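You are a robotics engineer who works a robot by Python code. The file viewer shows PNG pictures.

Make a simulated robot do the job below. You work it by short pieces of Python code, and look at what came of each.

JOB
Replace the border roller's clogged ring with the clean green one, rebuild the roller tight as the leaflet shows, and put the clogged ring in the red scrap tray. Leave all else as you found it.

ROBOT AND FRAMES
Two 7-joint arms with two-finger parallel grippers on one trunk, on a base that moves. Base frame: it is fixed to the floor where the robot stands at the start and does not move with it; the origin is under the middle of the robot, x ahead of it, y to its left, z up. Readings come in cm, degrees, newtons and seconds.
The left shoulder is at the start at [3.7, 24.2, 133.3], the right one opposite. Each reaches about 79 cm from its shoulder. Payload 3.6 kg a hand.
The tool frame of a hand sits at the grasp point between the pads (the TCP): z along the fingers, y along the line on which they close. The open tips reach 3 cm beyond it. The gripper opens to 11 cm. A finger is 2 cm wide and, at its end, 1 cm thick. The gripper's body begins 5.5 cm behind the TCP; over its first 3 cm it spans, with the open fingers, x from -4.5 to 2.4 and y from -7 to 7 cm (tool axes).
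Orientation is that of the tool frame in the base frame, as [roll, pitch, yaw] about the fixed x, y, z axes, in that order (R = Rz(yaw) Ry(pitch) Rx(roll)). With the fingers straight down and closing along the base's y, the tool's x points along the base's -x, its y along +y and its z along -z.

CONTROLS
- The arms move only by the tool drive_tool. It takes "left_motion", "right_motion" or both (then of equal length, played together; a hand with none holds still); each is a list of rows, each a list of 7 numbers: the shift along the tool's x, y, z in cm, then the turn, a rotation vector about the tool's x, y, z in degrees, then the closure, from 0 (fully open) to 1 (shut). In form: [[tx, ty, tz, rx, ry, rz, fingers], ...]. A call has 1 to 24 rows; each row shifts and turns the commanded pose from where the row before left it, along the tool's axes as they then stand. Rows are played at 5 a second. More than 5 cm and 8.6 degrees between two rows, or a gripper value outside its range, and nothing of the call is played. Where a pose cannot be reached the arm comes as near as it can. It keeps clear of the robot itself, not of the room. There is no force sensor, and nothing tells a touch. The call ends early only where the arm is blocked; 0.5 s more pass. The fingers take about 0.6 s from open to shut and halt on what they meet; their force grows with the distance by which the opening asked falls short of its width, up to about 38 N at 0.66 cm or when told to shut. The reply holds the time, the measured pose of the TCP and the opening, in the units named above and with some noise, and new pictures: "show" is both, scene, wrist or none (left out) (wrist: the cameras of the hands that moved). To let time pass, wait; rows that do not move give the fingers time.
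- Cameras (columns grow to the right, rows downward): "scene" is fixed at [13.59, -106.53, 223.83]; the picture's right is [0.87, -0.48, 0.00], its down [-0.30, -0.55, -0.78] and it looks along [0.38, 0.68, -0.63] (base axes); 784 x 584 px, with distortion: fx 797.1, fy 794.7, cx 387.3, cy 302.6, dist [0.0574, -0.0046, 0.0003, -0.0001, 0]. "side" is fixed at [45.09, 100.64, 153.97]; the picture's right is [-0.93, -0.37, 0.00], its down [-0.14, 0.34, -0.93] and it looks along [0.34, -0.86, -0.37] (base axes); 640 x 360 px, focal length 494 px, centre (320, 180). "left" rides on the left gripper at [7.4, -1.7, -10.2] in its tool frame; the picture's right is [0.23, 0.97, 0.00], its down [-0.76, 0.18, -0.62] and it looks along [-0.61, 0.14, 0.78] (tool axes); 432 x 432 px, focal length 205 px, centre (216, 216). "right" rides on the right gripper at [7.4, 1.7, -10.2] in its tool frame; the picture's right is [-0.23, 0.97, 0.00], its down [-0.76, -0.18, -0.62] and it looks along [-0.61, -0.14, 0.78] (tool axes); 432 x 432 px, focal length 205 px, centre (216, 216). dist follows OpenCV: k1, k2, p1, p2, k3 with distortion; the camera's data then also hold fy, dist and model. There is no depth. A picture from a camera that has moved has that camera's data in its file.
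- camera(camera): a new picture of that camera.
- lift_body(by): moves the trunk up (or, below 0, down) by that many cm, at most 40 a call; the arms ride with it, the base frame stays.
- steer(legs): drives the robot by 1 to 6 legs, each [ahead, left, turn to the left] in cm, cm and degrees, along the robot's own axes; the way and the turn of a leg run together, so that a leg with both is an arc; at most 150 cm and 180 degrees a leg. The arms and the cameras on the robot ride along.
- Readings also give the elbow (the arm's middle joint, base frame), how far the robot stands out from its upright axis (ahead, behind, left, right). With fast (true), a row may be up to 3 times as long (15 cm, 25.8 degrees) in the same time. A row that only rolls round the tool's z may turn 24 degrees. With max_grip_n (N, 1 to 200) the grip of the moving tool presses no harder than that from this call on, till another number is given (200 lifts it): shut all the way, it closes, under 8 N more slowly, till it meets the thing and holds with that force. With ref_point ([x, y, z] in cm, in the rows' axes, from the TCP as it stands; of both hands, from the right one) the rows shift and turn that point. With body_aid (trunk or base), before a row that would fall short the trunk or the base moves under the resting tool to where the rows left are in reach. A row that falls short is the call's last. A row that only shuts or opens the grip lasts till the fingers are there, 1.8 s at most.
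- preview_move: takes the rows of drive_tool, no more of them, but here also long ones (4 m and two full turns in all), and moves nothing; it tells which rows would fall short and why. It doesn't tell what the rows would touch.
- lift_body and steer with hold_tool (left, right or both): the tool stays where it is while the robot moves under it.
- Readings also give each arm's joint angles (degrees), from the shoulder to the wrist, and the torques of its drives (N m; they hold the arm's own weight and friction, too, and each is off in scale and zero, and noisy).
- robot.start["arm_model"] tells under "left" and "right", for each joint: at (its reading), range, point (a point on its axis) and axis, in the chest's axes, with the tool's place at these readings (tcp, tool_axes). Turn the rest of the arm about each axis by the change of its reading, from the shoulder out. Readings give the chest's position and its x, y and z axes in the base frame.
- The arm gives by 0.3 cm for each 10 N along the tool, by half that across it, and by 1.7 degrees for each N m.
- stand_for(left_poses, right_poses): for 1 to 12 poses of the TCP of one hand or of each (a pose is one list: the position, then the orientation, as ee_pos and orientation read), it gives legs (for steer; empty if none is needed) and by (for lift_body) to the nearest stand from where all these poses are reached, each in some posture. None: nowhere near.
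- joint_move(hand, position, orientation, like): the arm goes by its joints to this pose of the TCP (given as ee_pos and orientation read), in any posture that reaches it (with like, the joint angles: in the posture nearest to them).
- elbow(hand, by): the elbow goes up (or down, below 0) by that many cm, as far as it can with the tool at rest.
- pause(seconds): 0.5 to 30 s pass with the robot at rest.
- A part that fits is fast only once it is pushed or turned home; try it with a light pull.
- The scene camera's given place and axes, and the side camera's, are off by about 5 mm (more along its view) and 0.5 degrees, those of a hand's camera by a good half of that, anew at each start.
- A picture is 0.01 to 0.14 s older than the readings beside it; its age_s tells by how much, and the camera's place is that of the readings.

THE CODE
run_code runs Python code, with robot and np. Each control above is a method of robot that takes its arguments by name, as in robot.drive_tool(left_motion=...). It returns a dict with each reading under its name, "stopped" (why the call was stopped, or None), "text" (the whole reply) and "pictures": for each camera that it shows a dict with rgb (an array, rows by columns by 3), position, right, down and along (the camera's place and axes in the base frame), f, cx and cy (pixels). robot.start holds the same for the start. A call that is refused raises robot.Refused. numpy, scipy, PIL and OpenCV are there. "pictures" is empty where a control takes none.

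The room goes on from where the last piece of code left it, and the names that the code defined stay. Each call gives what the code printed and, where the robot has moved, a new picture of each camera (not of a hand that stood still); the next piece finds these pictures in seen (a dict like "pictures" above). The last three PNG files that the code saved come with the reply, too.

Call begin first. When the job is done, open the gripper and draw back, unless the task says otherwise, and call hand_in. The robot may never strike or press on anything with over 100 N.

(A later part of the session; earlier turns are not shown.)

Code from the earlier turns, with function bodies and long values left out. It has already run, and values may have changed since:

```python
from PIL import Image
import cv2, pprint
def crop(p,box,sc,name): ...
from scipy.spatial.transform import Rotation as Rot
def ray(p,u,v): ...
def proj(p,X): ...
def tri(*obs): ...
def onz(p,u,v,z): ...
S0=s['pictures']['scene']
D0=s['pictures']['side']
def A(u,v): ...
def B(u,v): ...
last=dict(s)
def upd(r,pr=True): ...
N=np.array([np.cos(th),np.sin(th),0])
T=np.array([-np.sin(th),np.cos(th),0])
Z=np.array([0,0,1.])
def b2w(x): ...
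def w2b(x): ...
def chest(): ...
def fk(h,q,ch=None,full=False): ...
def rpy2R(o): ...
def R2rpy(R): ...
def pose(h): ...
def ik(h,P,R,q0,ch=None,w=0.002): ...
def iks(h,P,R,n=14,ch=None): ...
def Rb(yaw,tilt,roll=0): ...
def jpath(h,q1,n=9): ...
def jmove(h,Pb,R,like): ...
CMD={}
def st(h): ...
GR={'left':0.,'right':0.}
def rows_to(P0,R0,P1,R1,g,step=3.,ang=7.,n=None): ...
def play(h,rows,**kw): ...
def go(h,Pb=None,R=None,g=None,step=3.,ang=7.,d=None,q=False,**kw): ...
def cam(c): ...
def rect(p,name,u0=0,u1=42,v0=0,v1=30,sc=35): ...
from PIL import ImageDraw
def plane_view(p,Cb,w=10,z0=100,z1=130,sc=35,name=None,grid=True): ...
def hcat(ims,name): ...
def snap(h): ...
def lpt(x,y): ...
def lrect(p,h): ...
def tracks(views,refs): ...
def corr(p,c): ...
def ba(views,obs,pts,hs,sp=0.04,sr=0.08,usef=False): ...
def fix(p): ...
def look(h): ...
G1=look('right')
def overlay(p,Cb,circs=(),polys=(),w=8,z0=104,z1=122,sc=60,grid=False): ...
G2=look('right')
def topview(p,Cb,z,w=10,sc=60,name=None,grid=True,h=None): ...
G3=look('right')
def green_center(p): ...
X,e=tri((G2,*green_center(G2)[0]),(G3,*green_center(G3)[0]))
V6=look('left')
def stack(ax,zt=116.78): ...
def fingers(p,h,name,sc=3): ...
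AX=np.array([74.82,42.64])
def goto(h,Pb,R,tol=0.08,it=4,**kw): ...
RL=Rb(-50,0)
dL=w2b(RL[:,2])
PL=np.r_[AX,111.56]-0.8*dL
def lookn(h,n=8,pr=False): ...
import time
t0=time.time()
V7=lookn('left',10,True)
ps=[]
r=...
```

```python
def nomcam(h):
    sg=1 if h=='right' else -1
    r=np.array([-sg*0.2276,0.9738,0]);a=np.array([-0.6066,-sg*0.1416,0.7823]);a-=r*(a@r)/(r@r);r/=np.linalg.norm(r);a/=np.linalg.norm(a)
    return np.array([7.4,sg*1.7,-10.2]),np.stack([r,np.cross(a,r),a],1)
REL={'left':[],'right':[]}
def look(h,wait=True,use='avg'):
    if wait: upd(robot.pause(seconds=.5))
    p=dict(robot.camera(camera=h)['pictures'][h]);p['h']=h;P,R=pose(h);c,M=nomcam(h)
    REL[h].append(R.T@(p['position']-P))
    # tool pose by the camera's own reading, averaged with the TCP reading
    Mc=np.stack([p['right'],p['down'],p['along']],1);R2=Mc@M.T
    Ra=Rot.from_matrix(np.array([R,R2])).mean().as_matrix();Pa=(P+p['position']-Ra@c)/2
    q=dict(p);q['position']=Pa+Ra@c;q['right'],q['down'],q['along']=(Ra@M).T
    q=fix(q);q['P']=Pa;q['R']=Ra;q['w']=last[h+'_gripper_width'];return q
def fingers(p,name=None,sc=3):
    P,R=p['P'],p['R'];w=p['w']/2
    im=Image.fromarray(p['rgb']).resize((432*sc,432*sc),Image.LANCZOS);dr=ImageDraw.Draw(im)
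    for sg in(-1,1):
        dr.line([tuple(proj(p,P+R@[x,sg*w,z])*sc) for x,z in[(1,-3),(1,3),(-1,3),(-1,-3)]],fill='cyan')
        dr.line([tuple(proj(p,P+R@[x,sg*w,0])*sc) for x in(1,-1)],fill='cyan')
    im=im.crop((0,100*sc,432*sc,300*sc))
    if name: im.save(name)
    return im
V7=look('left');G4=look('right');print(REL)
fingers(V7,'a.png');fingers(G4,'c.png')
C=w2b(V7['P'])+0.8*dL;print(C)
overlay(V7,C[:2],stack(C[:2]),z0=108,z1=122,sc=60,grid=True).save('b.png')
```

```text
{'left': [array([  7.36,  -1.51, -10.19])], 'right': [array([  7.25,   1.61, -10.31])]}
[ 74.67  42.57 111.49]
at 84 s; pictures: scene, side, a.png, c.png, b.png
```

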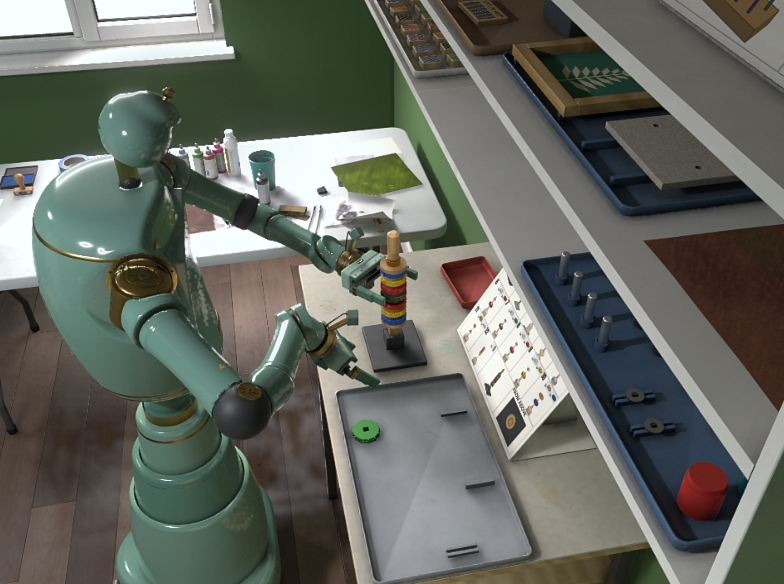

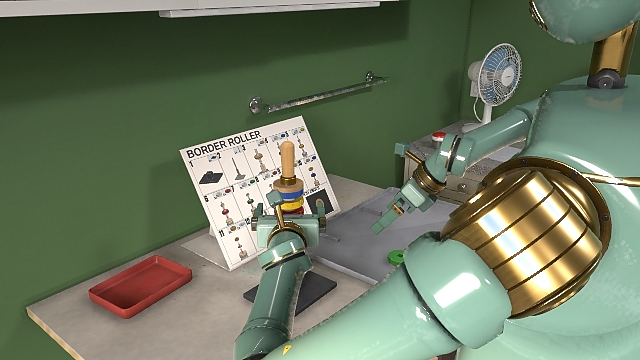

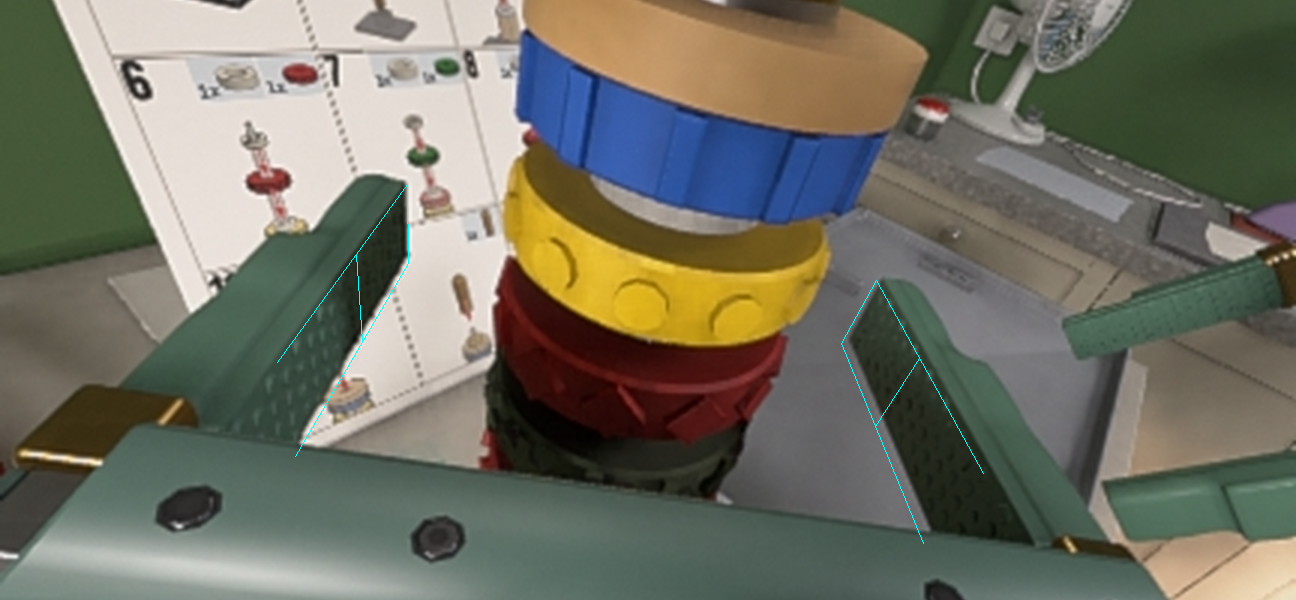

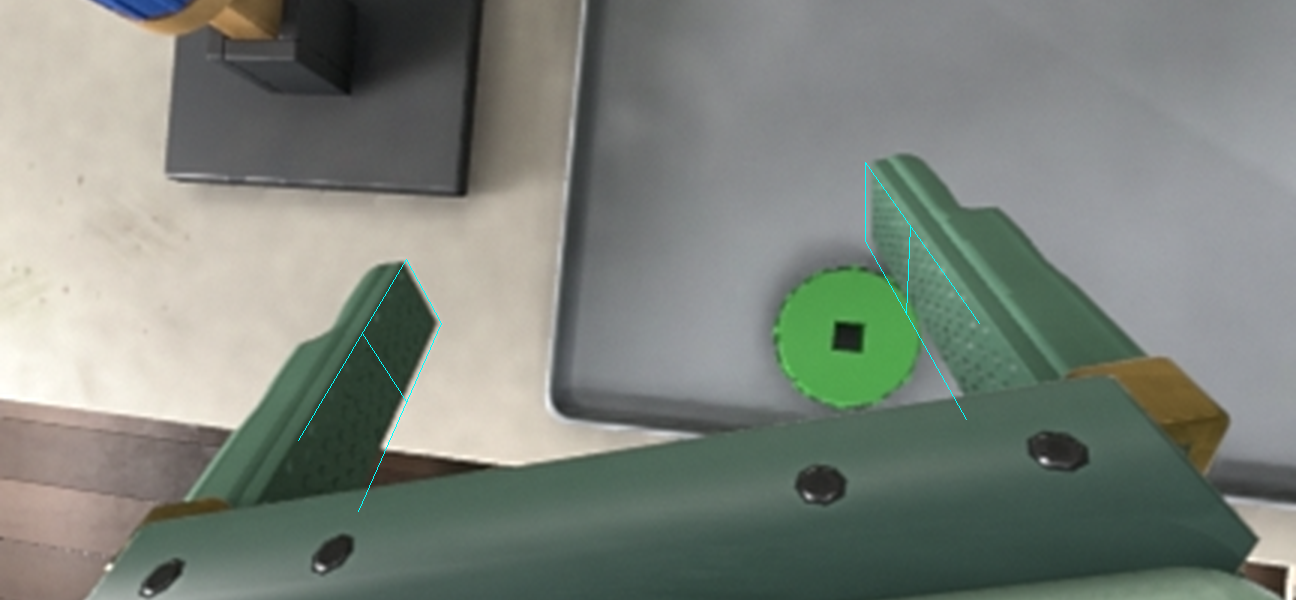

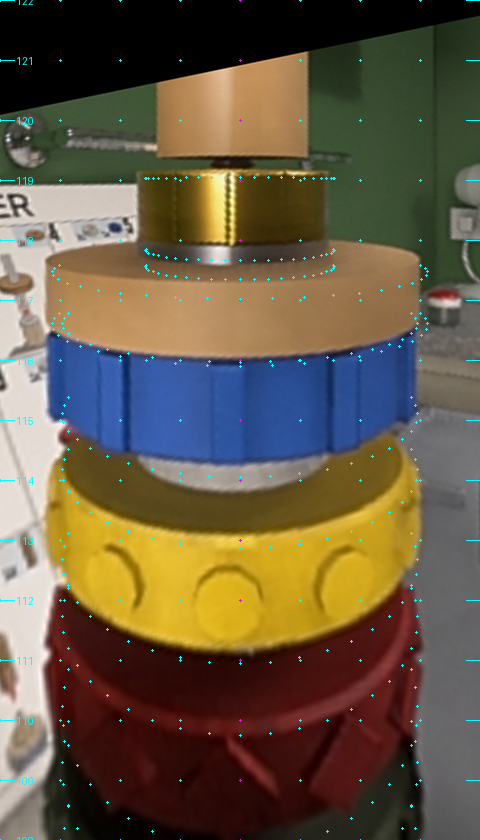

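```python
AX=np.array([74.76,42.64])
for uv in [(2,17),(150,11),(165,17),(378,6)]:
    o,d=ray(D0,*uv);o=w2b(o);d=w2b(d)
    print(uv,[(o+d*(n-o[0])/d[0]).round(1) for n in(82,86,90)])
def rel(h,t=(0,0,0),r=(0,0,0),g=None,n=1,**kw):
    if g is not None: GR[h]=g
    CMD.pop(h,None)
    return play(h,[[float(x)/n for x in t]+[float(x)/n for x in r]+[GR[h]]]*n,**kw)
rel('left',(0,-0.11,0))
go('right',[64,22,122],Rb(0,70))
go('right',[66,28,131],Rb(0,90))
```

```text
(2, 17) [array([ 82. ,  84.9, 150.4]), array([ 86. ,  83.5, 150.1]), array([ 90. ,  82. , 149.9])]
(150, 11) [array([ 82. ,  64.6, 150.3]), array([ 86. ,  62. , 150.1]), array([ 90. ,  59.4, 149.9])]
(165, 17) [array([ 82. ,  62.1, 149.3]), array([ 86. ,  59.4, 149.1]), array([ 90. ,  56.6, 148.8])]
(378, 6) [array([ 82. ,   1.6, 149.1]), array([ 86. ,  -4.6, 148.9]), array([ 90. , -10.9, 148.6])]
right t=86 tcp [ 64.29  22.19 121.79] yaw 0.5 tilt 70.1 x [ 0.94 -0.    0.34] w 11.01 q [ 105.   56.  -92.  122.  114. -103.  -82.] elb [ 43.  -3. 138.]
right t=87 tcp [ 65.61  28.08 130.91] yaw -116.6 tilt 89.8 x [ 1.  0. -0.] w 11.01 q [ 119.   35.  -96.   93.  154. -122.  -80.] elb [ 48.   5. 145.]
at 87 s; pictures: scene, right, side
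```

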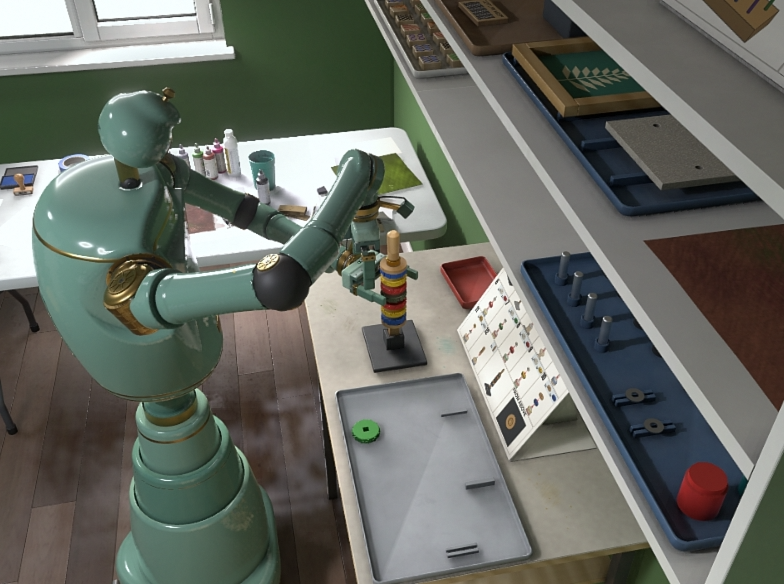

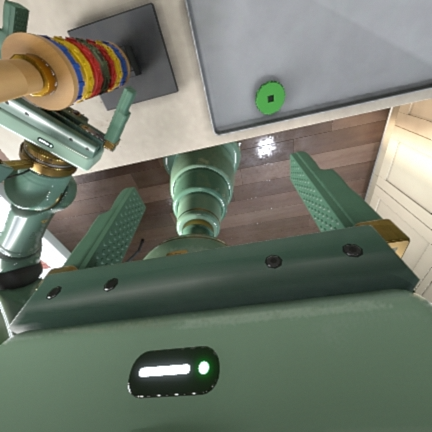

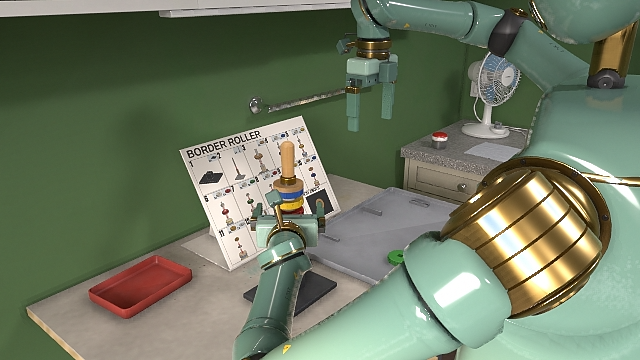

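```python
P,R,pts=fk('right',last['right_joint angles'],full=True);Wc=pose('right')[0]+19*Z
ims=[]
for p,box in((seen['scene'],(300,120,440,260)),(seen['side'],(310,0,450,140))):
    im=Image.fromarray(p['rgb']).crop(box).resize((840,840),Image.LANCZOS);dr=ImageDraw.Draw(im)
    for dz in(0,3):
      for rr in(0.2,5,8):
        a=np.linspace(0,6.29,40);X=Wc+dz*Z+rr*(np.cos(a)[:,None]*N+np.sin(a)[:,None]*T)
        dr.line([tuple(x) for x in (proj(p,X)-box[:2])*6],fill='red' if dz else 'cyan')
    ims.append(im)
hcat(ims,'a.png')
for z in(151,152.3,153.5):print([w2b(onz(S0,*uv,z)) for uv in[(364,0),(505,275),(686,583)]])
crop(S0,(440,200,600,400),5,'b.png')
```

```text
[array([ 83.56, 121.5 , 151.  ]), array([ 81.9 ,  -6.09, 151.  ]), array([ 83.23, -59.17, 151.  ])]
[array([ 82.86, 117.58, 152.3 ]), array([ 81.24,  -7.73, 152.3 ]), array([ 82.54, -59.86, 152.3 ])]
[array([ 82.22, 113.97, 153.5 ]), array([ 80.62,  -9.24, 153.5 ]), array([ 81.9 , -60.49, 153.5 ])]
at 87 s; pictures: a.png, b.png
```

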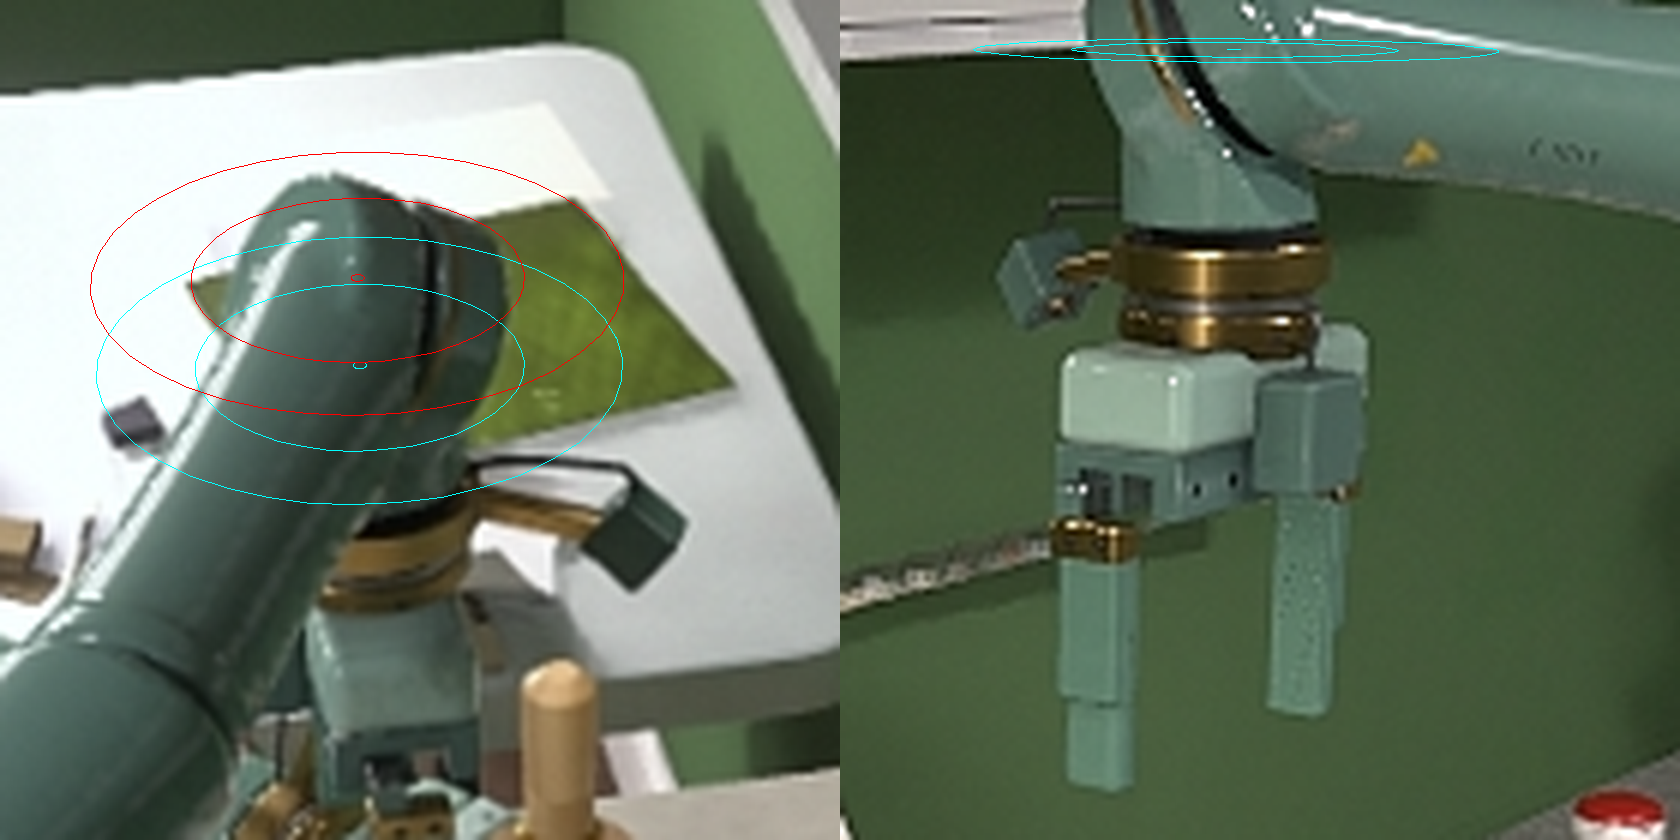

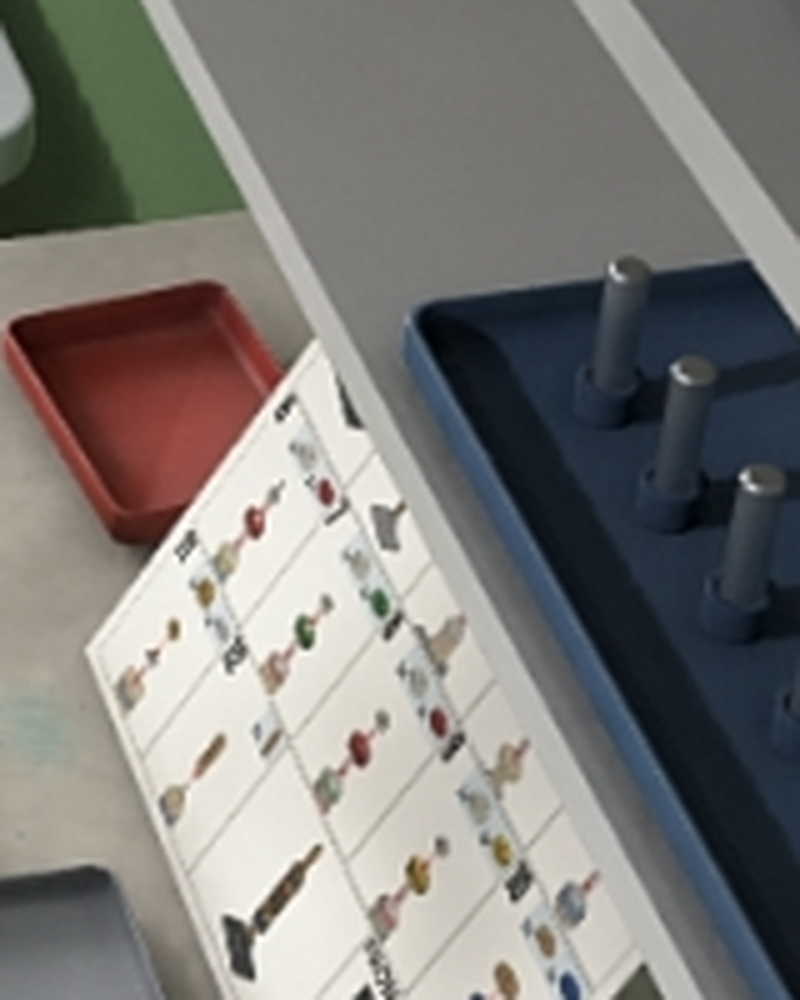

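```python
def gw(w): return float(np.clip(1-w/11.01,0,1))
go('right',[71,38,130.5],Rb(0,90),g=gw(5),q=True)
goto('right',[AX[0],AX[1],130.5],Rb(0,90))
rel('left',g=gw(6.8));V8=look('left')
rel('left',g=1,max_grip_n=6);st('left')
rel('left',g=1,max_grip_n=28);st('left')
V9=look('left');H1=look('right')
C=w2b(V9['P'])+0.8*dL;print(C,w2b(V8['P'])+0.8*dL)
hcat([overlay(v,(w2b(v['P'])+0.8*dL)[:2],stack((w2b(v['P'])+0.8*dL)[:2]),z0=108,z1=122,sc=60,grid=True) for v in(V8,V9)]+[overlay(H1,w2b(H1['P'])[:2],[],z0=114,z1=128,sc=60,grid=True)],'b.png')
```

```text
right t=90 tcp [ 74.74  42.67 130.47] yaw 26.6 tilt 89.8 x [1. 0. 0.] w 4.99 q [ 113.    0.  -95.   46.  152. -125.  -90.] elb [ 53.  24. 144.]
left t=92 tcp [ 74.38  43.37 111.53] yaw -50.2 tilt 0.2 x [0.01 0.   1.  ] w 5.94 q [  44.   25.  -63.   94.  -11.   -8. -118.] elb [ 44.  81. 112.]
left t=93 tcp [ 74.38  43.38 111.53] yaw -50.1 tilt 0.1 x [0.01 0.   1.  ] w 5.88 q [  44.   25.  -63.   93.  -11.   -8. -118.] elb [ 44.  81. 112.]
[ 74.83  42.7  111.49] [ 74.84  42.72 111.47]
at 94 s; pictures: scene, right, left, side, b.png
```

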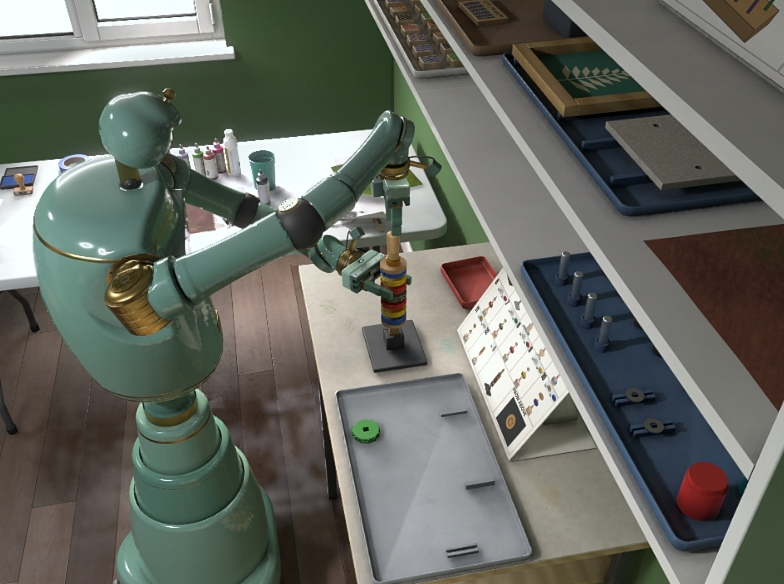

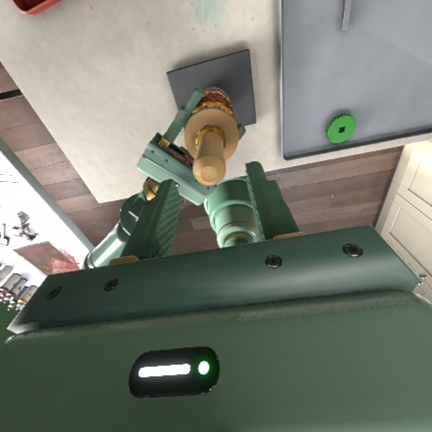

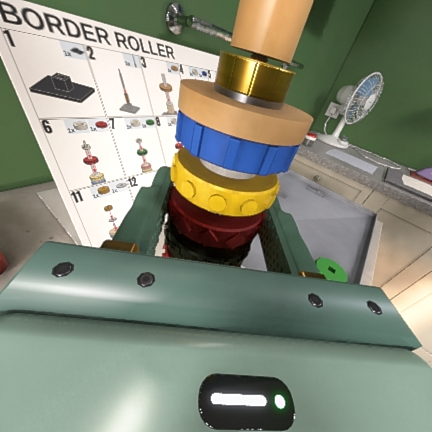

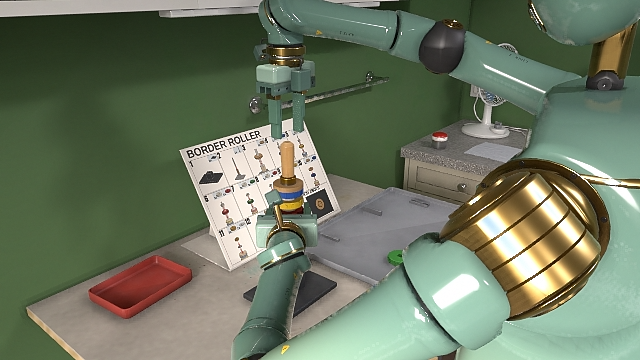

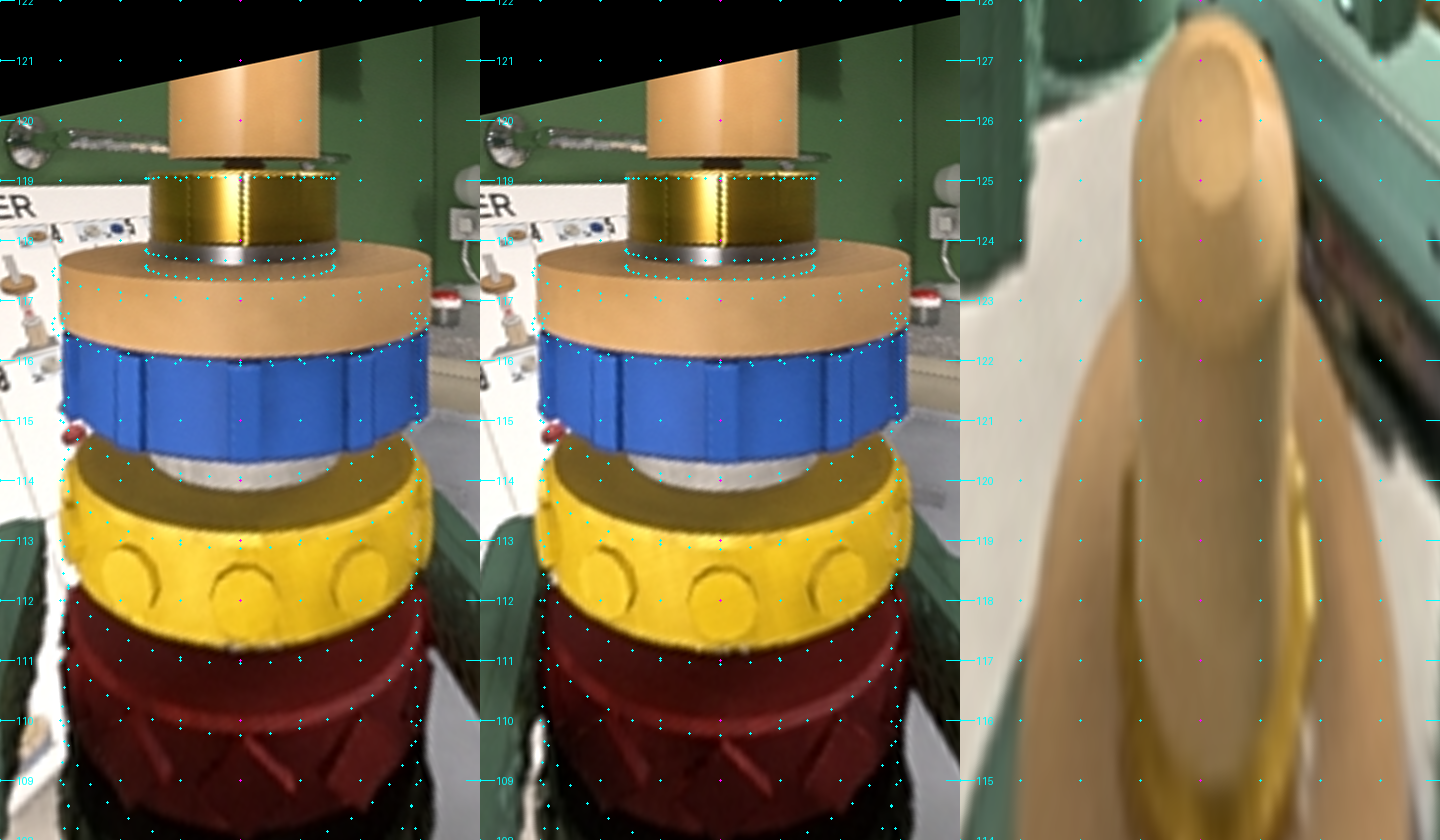

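```python
def roll(h,deg,dz=0.,g=None,per=22.,**kw):
    n=int(np.ceil(abs(deg)/(per if dz==0 else min(per,8.))))
    return rel(h,(0,0,dz),(0,0,deg),g,n=n,**kw)
Hs=[H1]
for i in range(3):
    roll('right',84);st('right');Hs.append(look('right'))
hcat([topview(v,w2b(v['P'])[:2],126.1,5,70) for v in Hs],'a.png')
hcat([overlay(v,w2b(v['P'])[:2],[],w=5,z0=114,z1=128,sc=70,grid=True) for v in Hs],'b.png')
for v in Hs:print(w2b(v['P']),w2b(v['position']))
```

```text
right t=95 tcp [ 74.7   42.46 130.3 ] yaw 59.0 tilt 89.5 x [ 0.1  -0.99 -0.01] w 4.99 q [ 112.    1.  -96.   48.  150. -122.   -6.] elb [ 53.  23. 144.]
right t=97 tcp [ 74.65  42.61 130.3 ] yaw 56.9 tilt 89.7 x [-0.98 -0.21 -0.  ] w 4.99 q [ 114.    0.  -98.   46.  153. -122.   77.] elb [ 53.  24. 144.]
right t=99 tcp [ 74.62  42.64 130.29] yaw 63.0 tilt 89.9 x [-0.31  0.95  0.  ] w 4.99 q [ 115.    0. -102.   47.  155. -119.  158.] elb [ 53.  24. 145.]
[ 74.77  42.58 130.48] [ 81.94  40.55 140.68]
[ 74.79  42.48 130.36] [ 73.47  35.02 140.47]
[ 74.71  42.62 130.34] [ 67.23  43.02 140.51]
[ 74.82  42.68 130.24] [ 74.47  50.12 140.44]
at 99 s; pictures: scene, right, side, a.png, b.png
```

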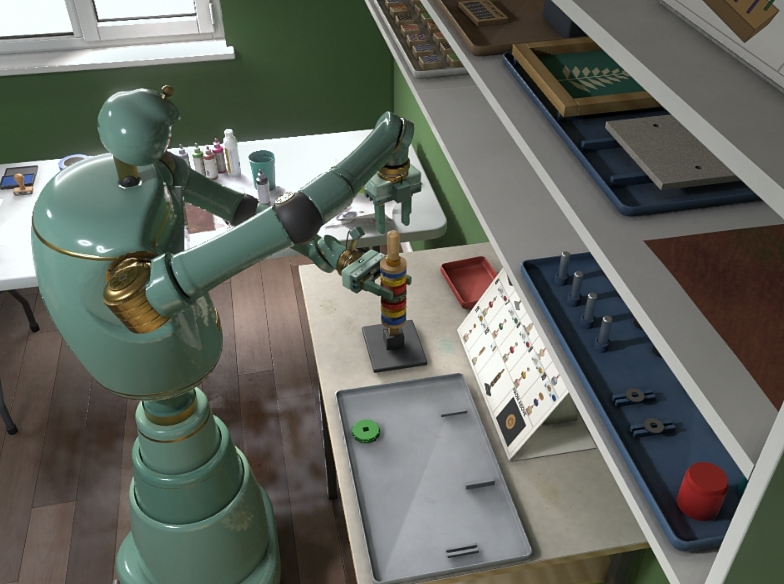

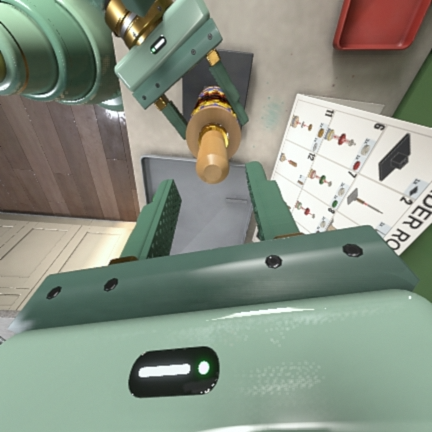

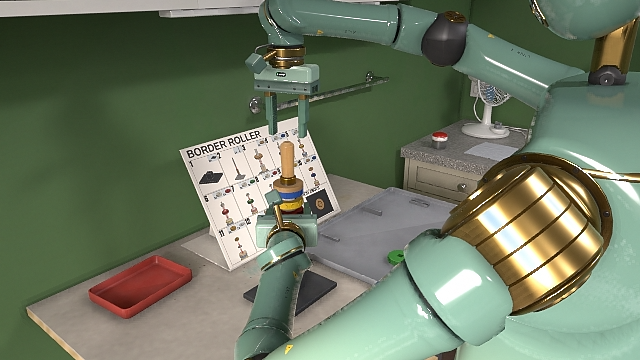

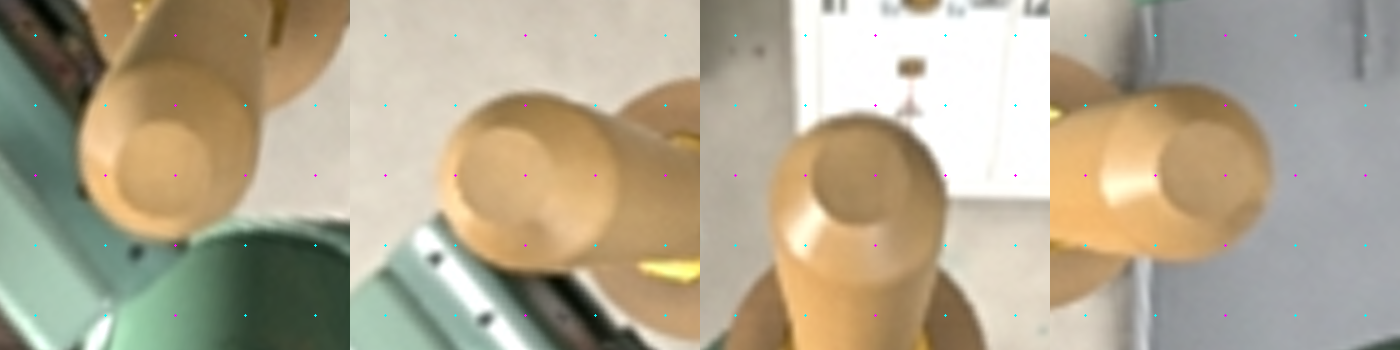

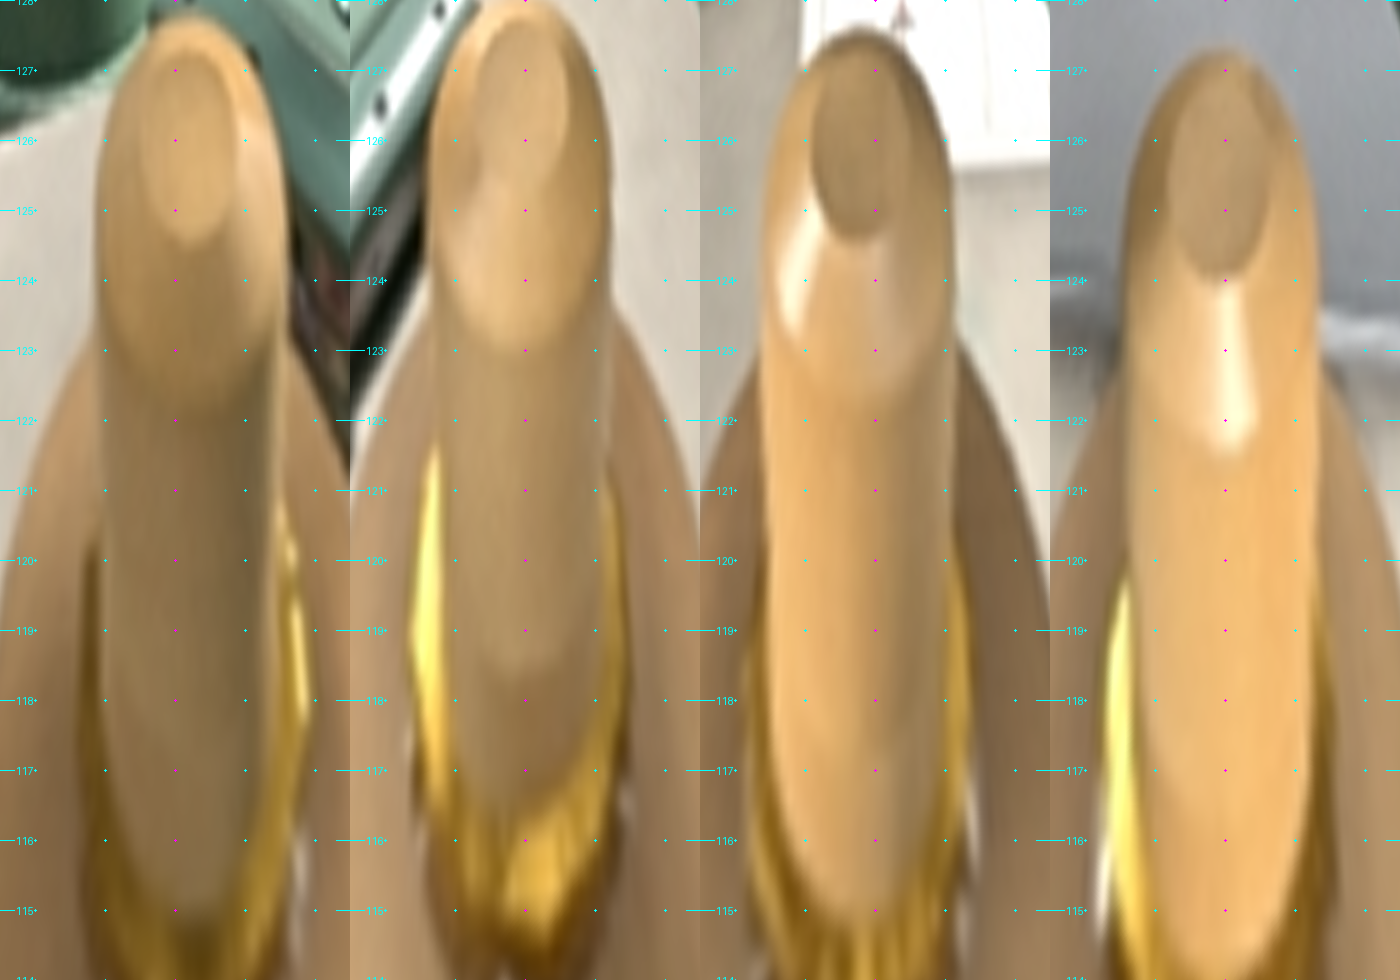

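```python
AXR=np.array([74.78,42.80])
def rdown(h='right'):
    x=w2b(pose(h)[1][:,0]);return Rb(np.degrees(np.arctan2(x[1],x[0])),90)
def nutview(v,z0=116,z1=122,w=6,sc=70): return overlay(v,(w2b(v['P'])+0.8*dL)[:2],[],w=w,z0=z0,z1=z1,sc=sc,grid=True)
goto('right',[*AXR,124.2],rdown(),step=1.5)
H=look('right');ims=[nutview(look('left'))]
rel('right',g=gw(3.3));rel('right',g=1,max_grip_n=25);st('right');ims.append(nutview(look('left')))
print(last['right_joint torques'])
for i in range(2):
    roll('right',-45,per=10);st('right');print(last['right_joint torques']);ims.append(nutview(look('left')))
hcat(ims,'a.png');topview(H,w2b(H['P'])[:2],126.1,6,70,'b.png')
```

```text
right t=101 tcp [ 74.81  42.9  124.16] yaw -116.9 tilt 89.9 x [-0.31  0.95 -0.  ] w 4.99 q [ 110.    3. -103.   54.  146. -110.  157.] elb [ 54.  23. 142.]
right t=104 tcp [ 74.89  42.71 124.29] yaw -71.9 tilt 89.9 x [-0.31  0.95 -0.  ] w 2.55 q [ 110.    2. -103.   54.  146. -110.  157.] elb [ 54.  23. 142.]
[19.04, 0.75, 6.39, -1.11, 0.11, 0.04, 0.05]
right t=106 tcp [ 74.91  42.67 124.26] yaw 62.6 tilt 90.0 x [-0.89  0.46  0.  ] w 2.56 q [ 105.    3.  -93.   54.  140. -117.  118.] elb [ 54.  23. 140.]
[19.0, 0.7, 6.79, -0.51, -0.25, -0.12, -0.06]
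right t=108 tcp [ 74.86  42.8  124.31] yaw -135.3 tilt 89.8 x [-0.95 -0.31  0.  ] w 2.57 q [ 100.    3.  -83.   53.  136. -125.   77.] elb [ 55.  23. 138.]
[20.17, 0.21, 7.84, 0.93, 0.36, 0.16, -0.08]
at 108 s; pictures: scene, right, left, side, a.png, b.png
```

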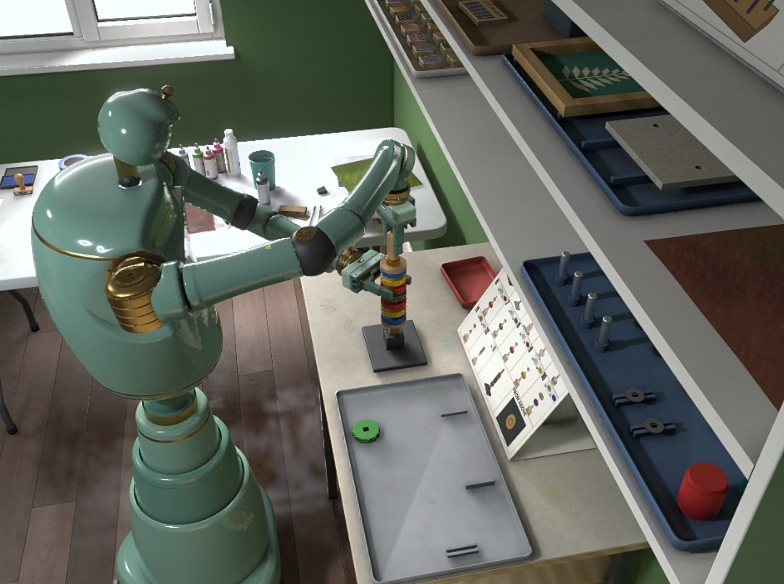

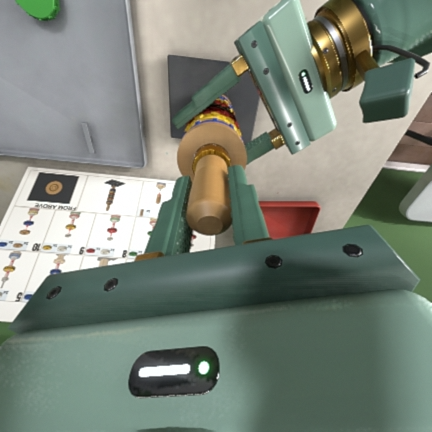

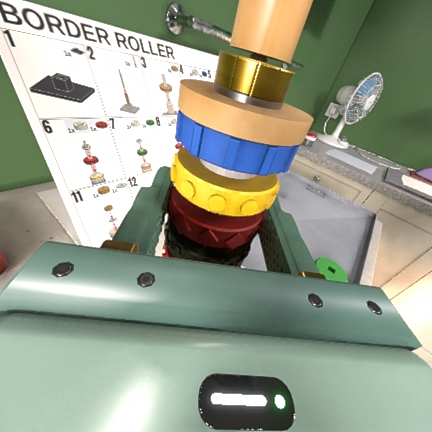

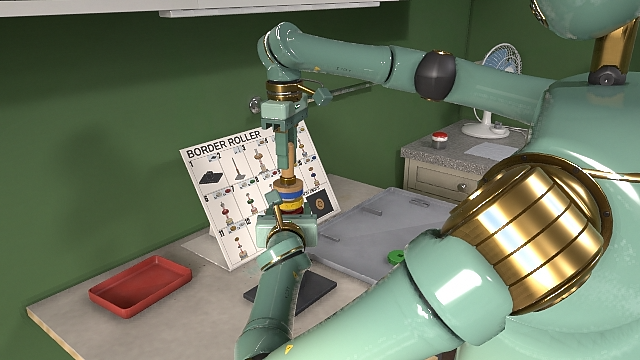

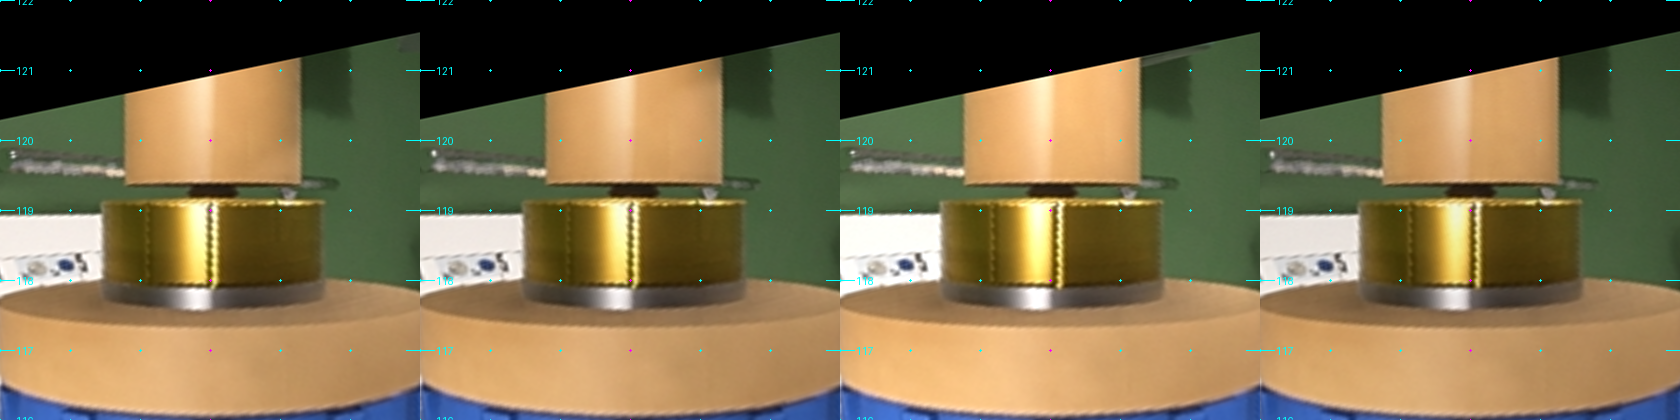

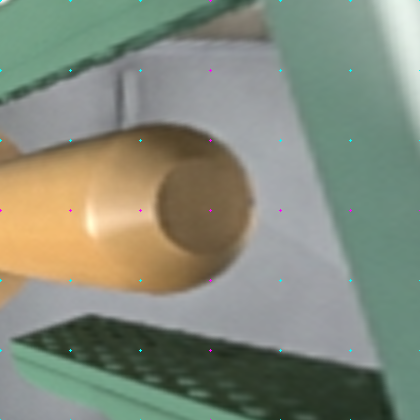

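```python
def prof(v,u0=-1.0,u1=-0.5,z0=117,z1=121,sc=100):
    C=(w2b(v['P'])+0.8*dL)[:2];a=np.array(plane_view(v,C,4,z0,z1,sc,grid=False)).astype(float)
    pr=a[:,int((2+u0)*sc):int((2+u1)*sc)].mean(1);d=np.linalg.norm(np.diff(pr,axis=0),axis=1)
    d=np.convolve(d,np.ones(3)/3,'same');zz=z1-(np.arange(len(d))+.5)/sc
    return [(round(zz[i]-w2b(v['P'])[2]+111.5,2),int(d[i])) for i in range(1,len(d)-1) if d[i]>d[i-1] and d[i]>=d[i+1] and d[i]>4]
print(prof(V9));v=look('left');print(prof(v));ims=[nutview(v)]
for i in range(2):
    roll('right',-110,per=15);st('right');print(last['right_joint torques']);v=look('left');print(prof(v));ims.append(nutview(v))
hcat(ims,'a.png')
```

```text
[(np.float64(120.81), 30), (np.float64(119.4), 41), (np.float64(119.35), 15), (np.float64(119.17), 15), (np.float64(119.08), 16), (np.float64(117.91), 9), (np.float64(117.63), 12), (np.float64(117.35), 18)]
[(np.float64(120.8), 27), (np.float64(120.75), 25), (np.float64(119.4), 38), (np.float64(119.34), 12), (np.float64(119.16), 15), (np.float64(119.07), 17), (np.float64(117.97), 5), (np.float64(117.9), 11), (np.float64(117.62), 9), (np.float64(117.33), 18)]
right t=111 tcp [ 74.81  42.76 124.33] yaw 154.7 tilt 89.8 x [ 0.62 -0.79 -0.  ] w 2.58 q [  91.    0.  -62.   53.  129. -144.  -21.] elb [ 55.  24. 134.]
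[19.23, 0.34, 5.6, 2.61, 0.0, -0.14, -0.03]
[(np.float64(120.81), 33), (np.float64(120.76), 31), (np.float64(119.41), 45), (np.float64(119.35), 15), (np.float64(119.18), 16), (np.float64(119.09), 17), (np.float64(117.99), 4), (np.float64(117.92), 10), (np.float64(117.64), 14), (np.float64(117.36), 20)]
right t=113 tcp [ 74.86  42.91 124.12] yaw -69.1 tilt 89.5 x [ 0.53  0.85 -0.01] w 2.61 q [  91.   -0.  -62.   53.  128. -145. -130.] elb [ 55.  24. 134.]
[19.28, -0.76, 5.82, 2.14, 0.25, 0.04, -0.03]
[(np.float64(120.8), 32), (np.float64(119.4), 46), (np.float64(119.35), 13), (np.float64(119.17), 15), (np.float64(119.08), 17), (np.float64(117.99), 4), (np.float64(117.91), 9), (np.float64(117.64), 11), (np.float64(117.35), 17)]
at 113 s; pictures: scene, right, left, side, a.png
```

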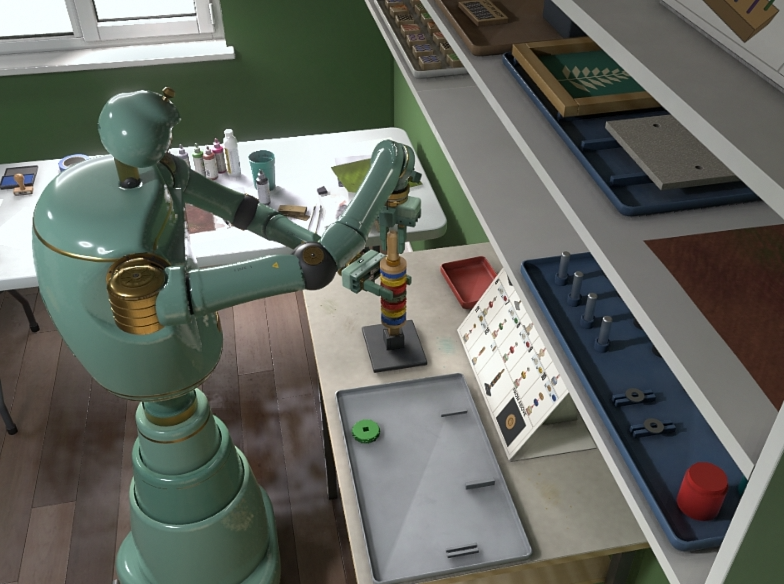

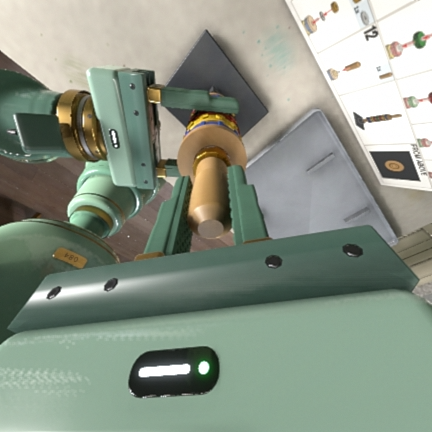

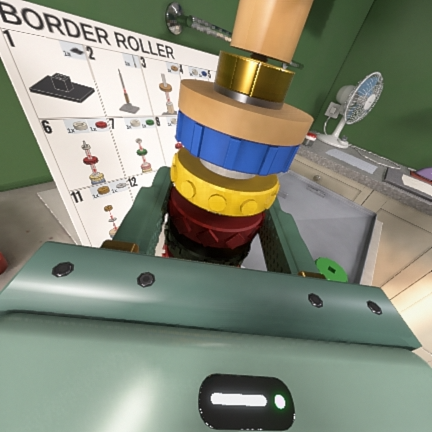

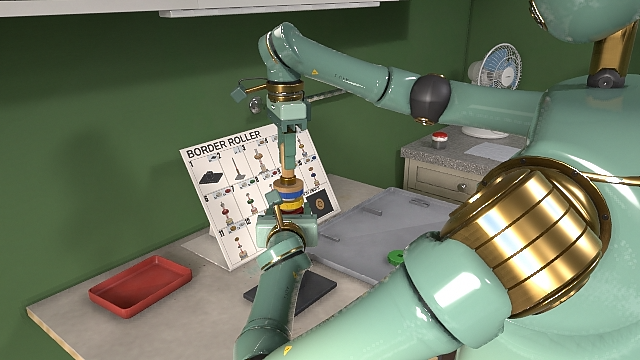

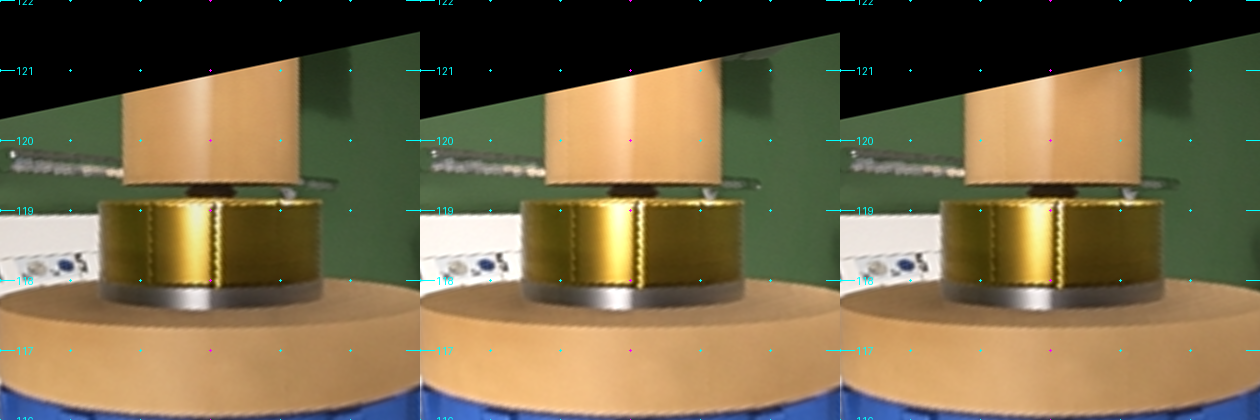

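```python
def prof(v,u0=-1.0,u1=-0.5,z0=117,z1=121,sc=100):
    C=(w2b(v['P'])+0.8*dL)[:2];a=np.array(plane_view(v,C,4,z0,z1,sc,grid=False)).astype(float)
    pr=a[:,int((2+u0)*sc):int((2+u1)*sc)].mean(1);d=np.linalg.norm(np.diff(pr,axis=0),axis=1)
    d=np.convolve(d,np.ones(3)/3,'same');zz=z1-(np.arange(len(d))+.5)/sc
    return [(round(float(zz[i]-w2b(v['P'])[2]+111.5),2),int(d[i])) for i in range(1,len(d)-1) if d[i]>d[i-1] and d[i]>=d[i+1] and d[i]>4]
def tq(h): return np.array(last[h+'_joint torques'])
ims=[]
for i in range(3):
    rel('right',(0,0,-0.2));v=look('left');st('right');print(tq('right'),tq('left'),prof(v));ims.append(nutview(v))
hcat(ims,'a.png')
```

```text
right t=114 tcp [ 74.87  42.9  124.12] yaw -69.1 tilt 89.5 x [ 0.53  0.85 -0.01] w 2.6 q [  91.   -0.  -62.   53.  128. -145. -130.] elb [ 55.  24. 134.]
[22.76  0.04  7.23  2.56 -0.13 -0.07  0.01] [18.2   0.41  4.88  4.56 -0.11  0.22 -0.04] [(120.8, 33), (119.4, 48), (119.34, 15), (119.17, 15), (119.08, 16), (117.98, 4), (117.91, 9), (117.63, 12), (117.35, 18)]
right t=116 tcp [ 74.9   42.87 124.28] yaw -85.2 tilt 89.5 x [ 0.53  0.85 -0.01] w 2.6 q [  91.   -0.  -62.   53.  129. -145. -130.] elb [ 55.  24. 134.]
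[25.34 -0.21  8.41  3.33 -0.07 -0.11  0.  ] [16.17  0.55  3.83  3.77 -0.09  0.06 -0.07] [(120.8, 33), (119.4, 50), (119.35, 16), (119.17, 15), (119.09, 17), (117.99, 5), (117.92, 11), (117.64, 12), (117.36, 19)]
right t=117 tcp [ 74.95  42.75 124.72] yaw -95.4 tilt 89.6 x [ 0.53  0.85 -0.01] w 2.54 q [  92.   -0.  -62.   53.  129. -146. -130.] elb [ 55.  24. 134.]
[20.72  0.18  6.41  2.4  -0.07 -0.05  0.01] [18.07  0.21  4.33  4.65 -0.07  0.28 -0.04] [(120.8, 35), (119.96, 36), (119.81, 8), (119.64, 6), (119.59, 11), (119.46, 17), (119.17, 16), (119.08, 19), (117.98, 4), (117.91, 10), (117.63, 12), (117.34, 19)]
at 117 s; pictures: scene, right, side, a.png
```

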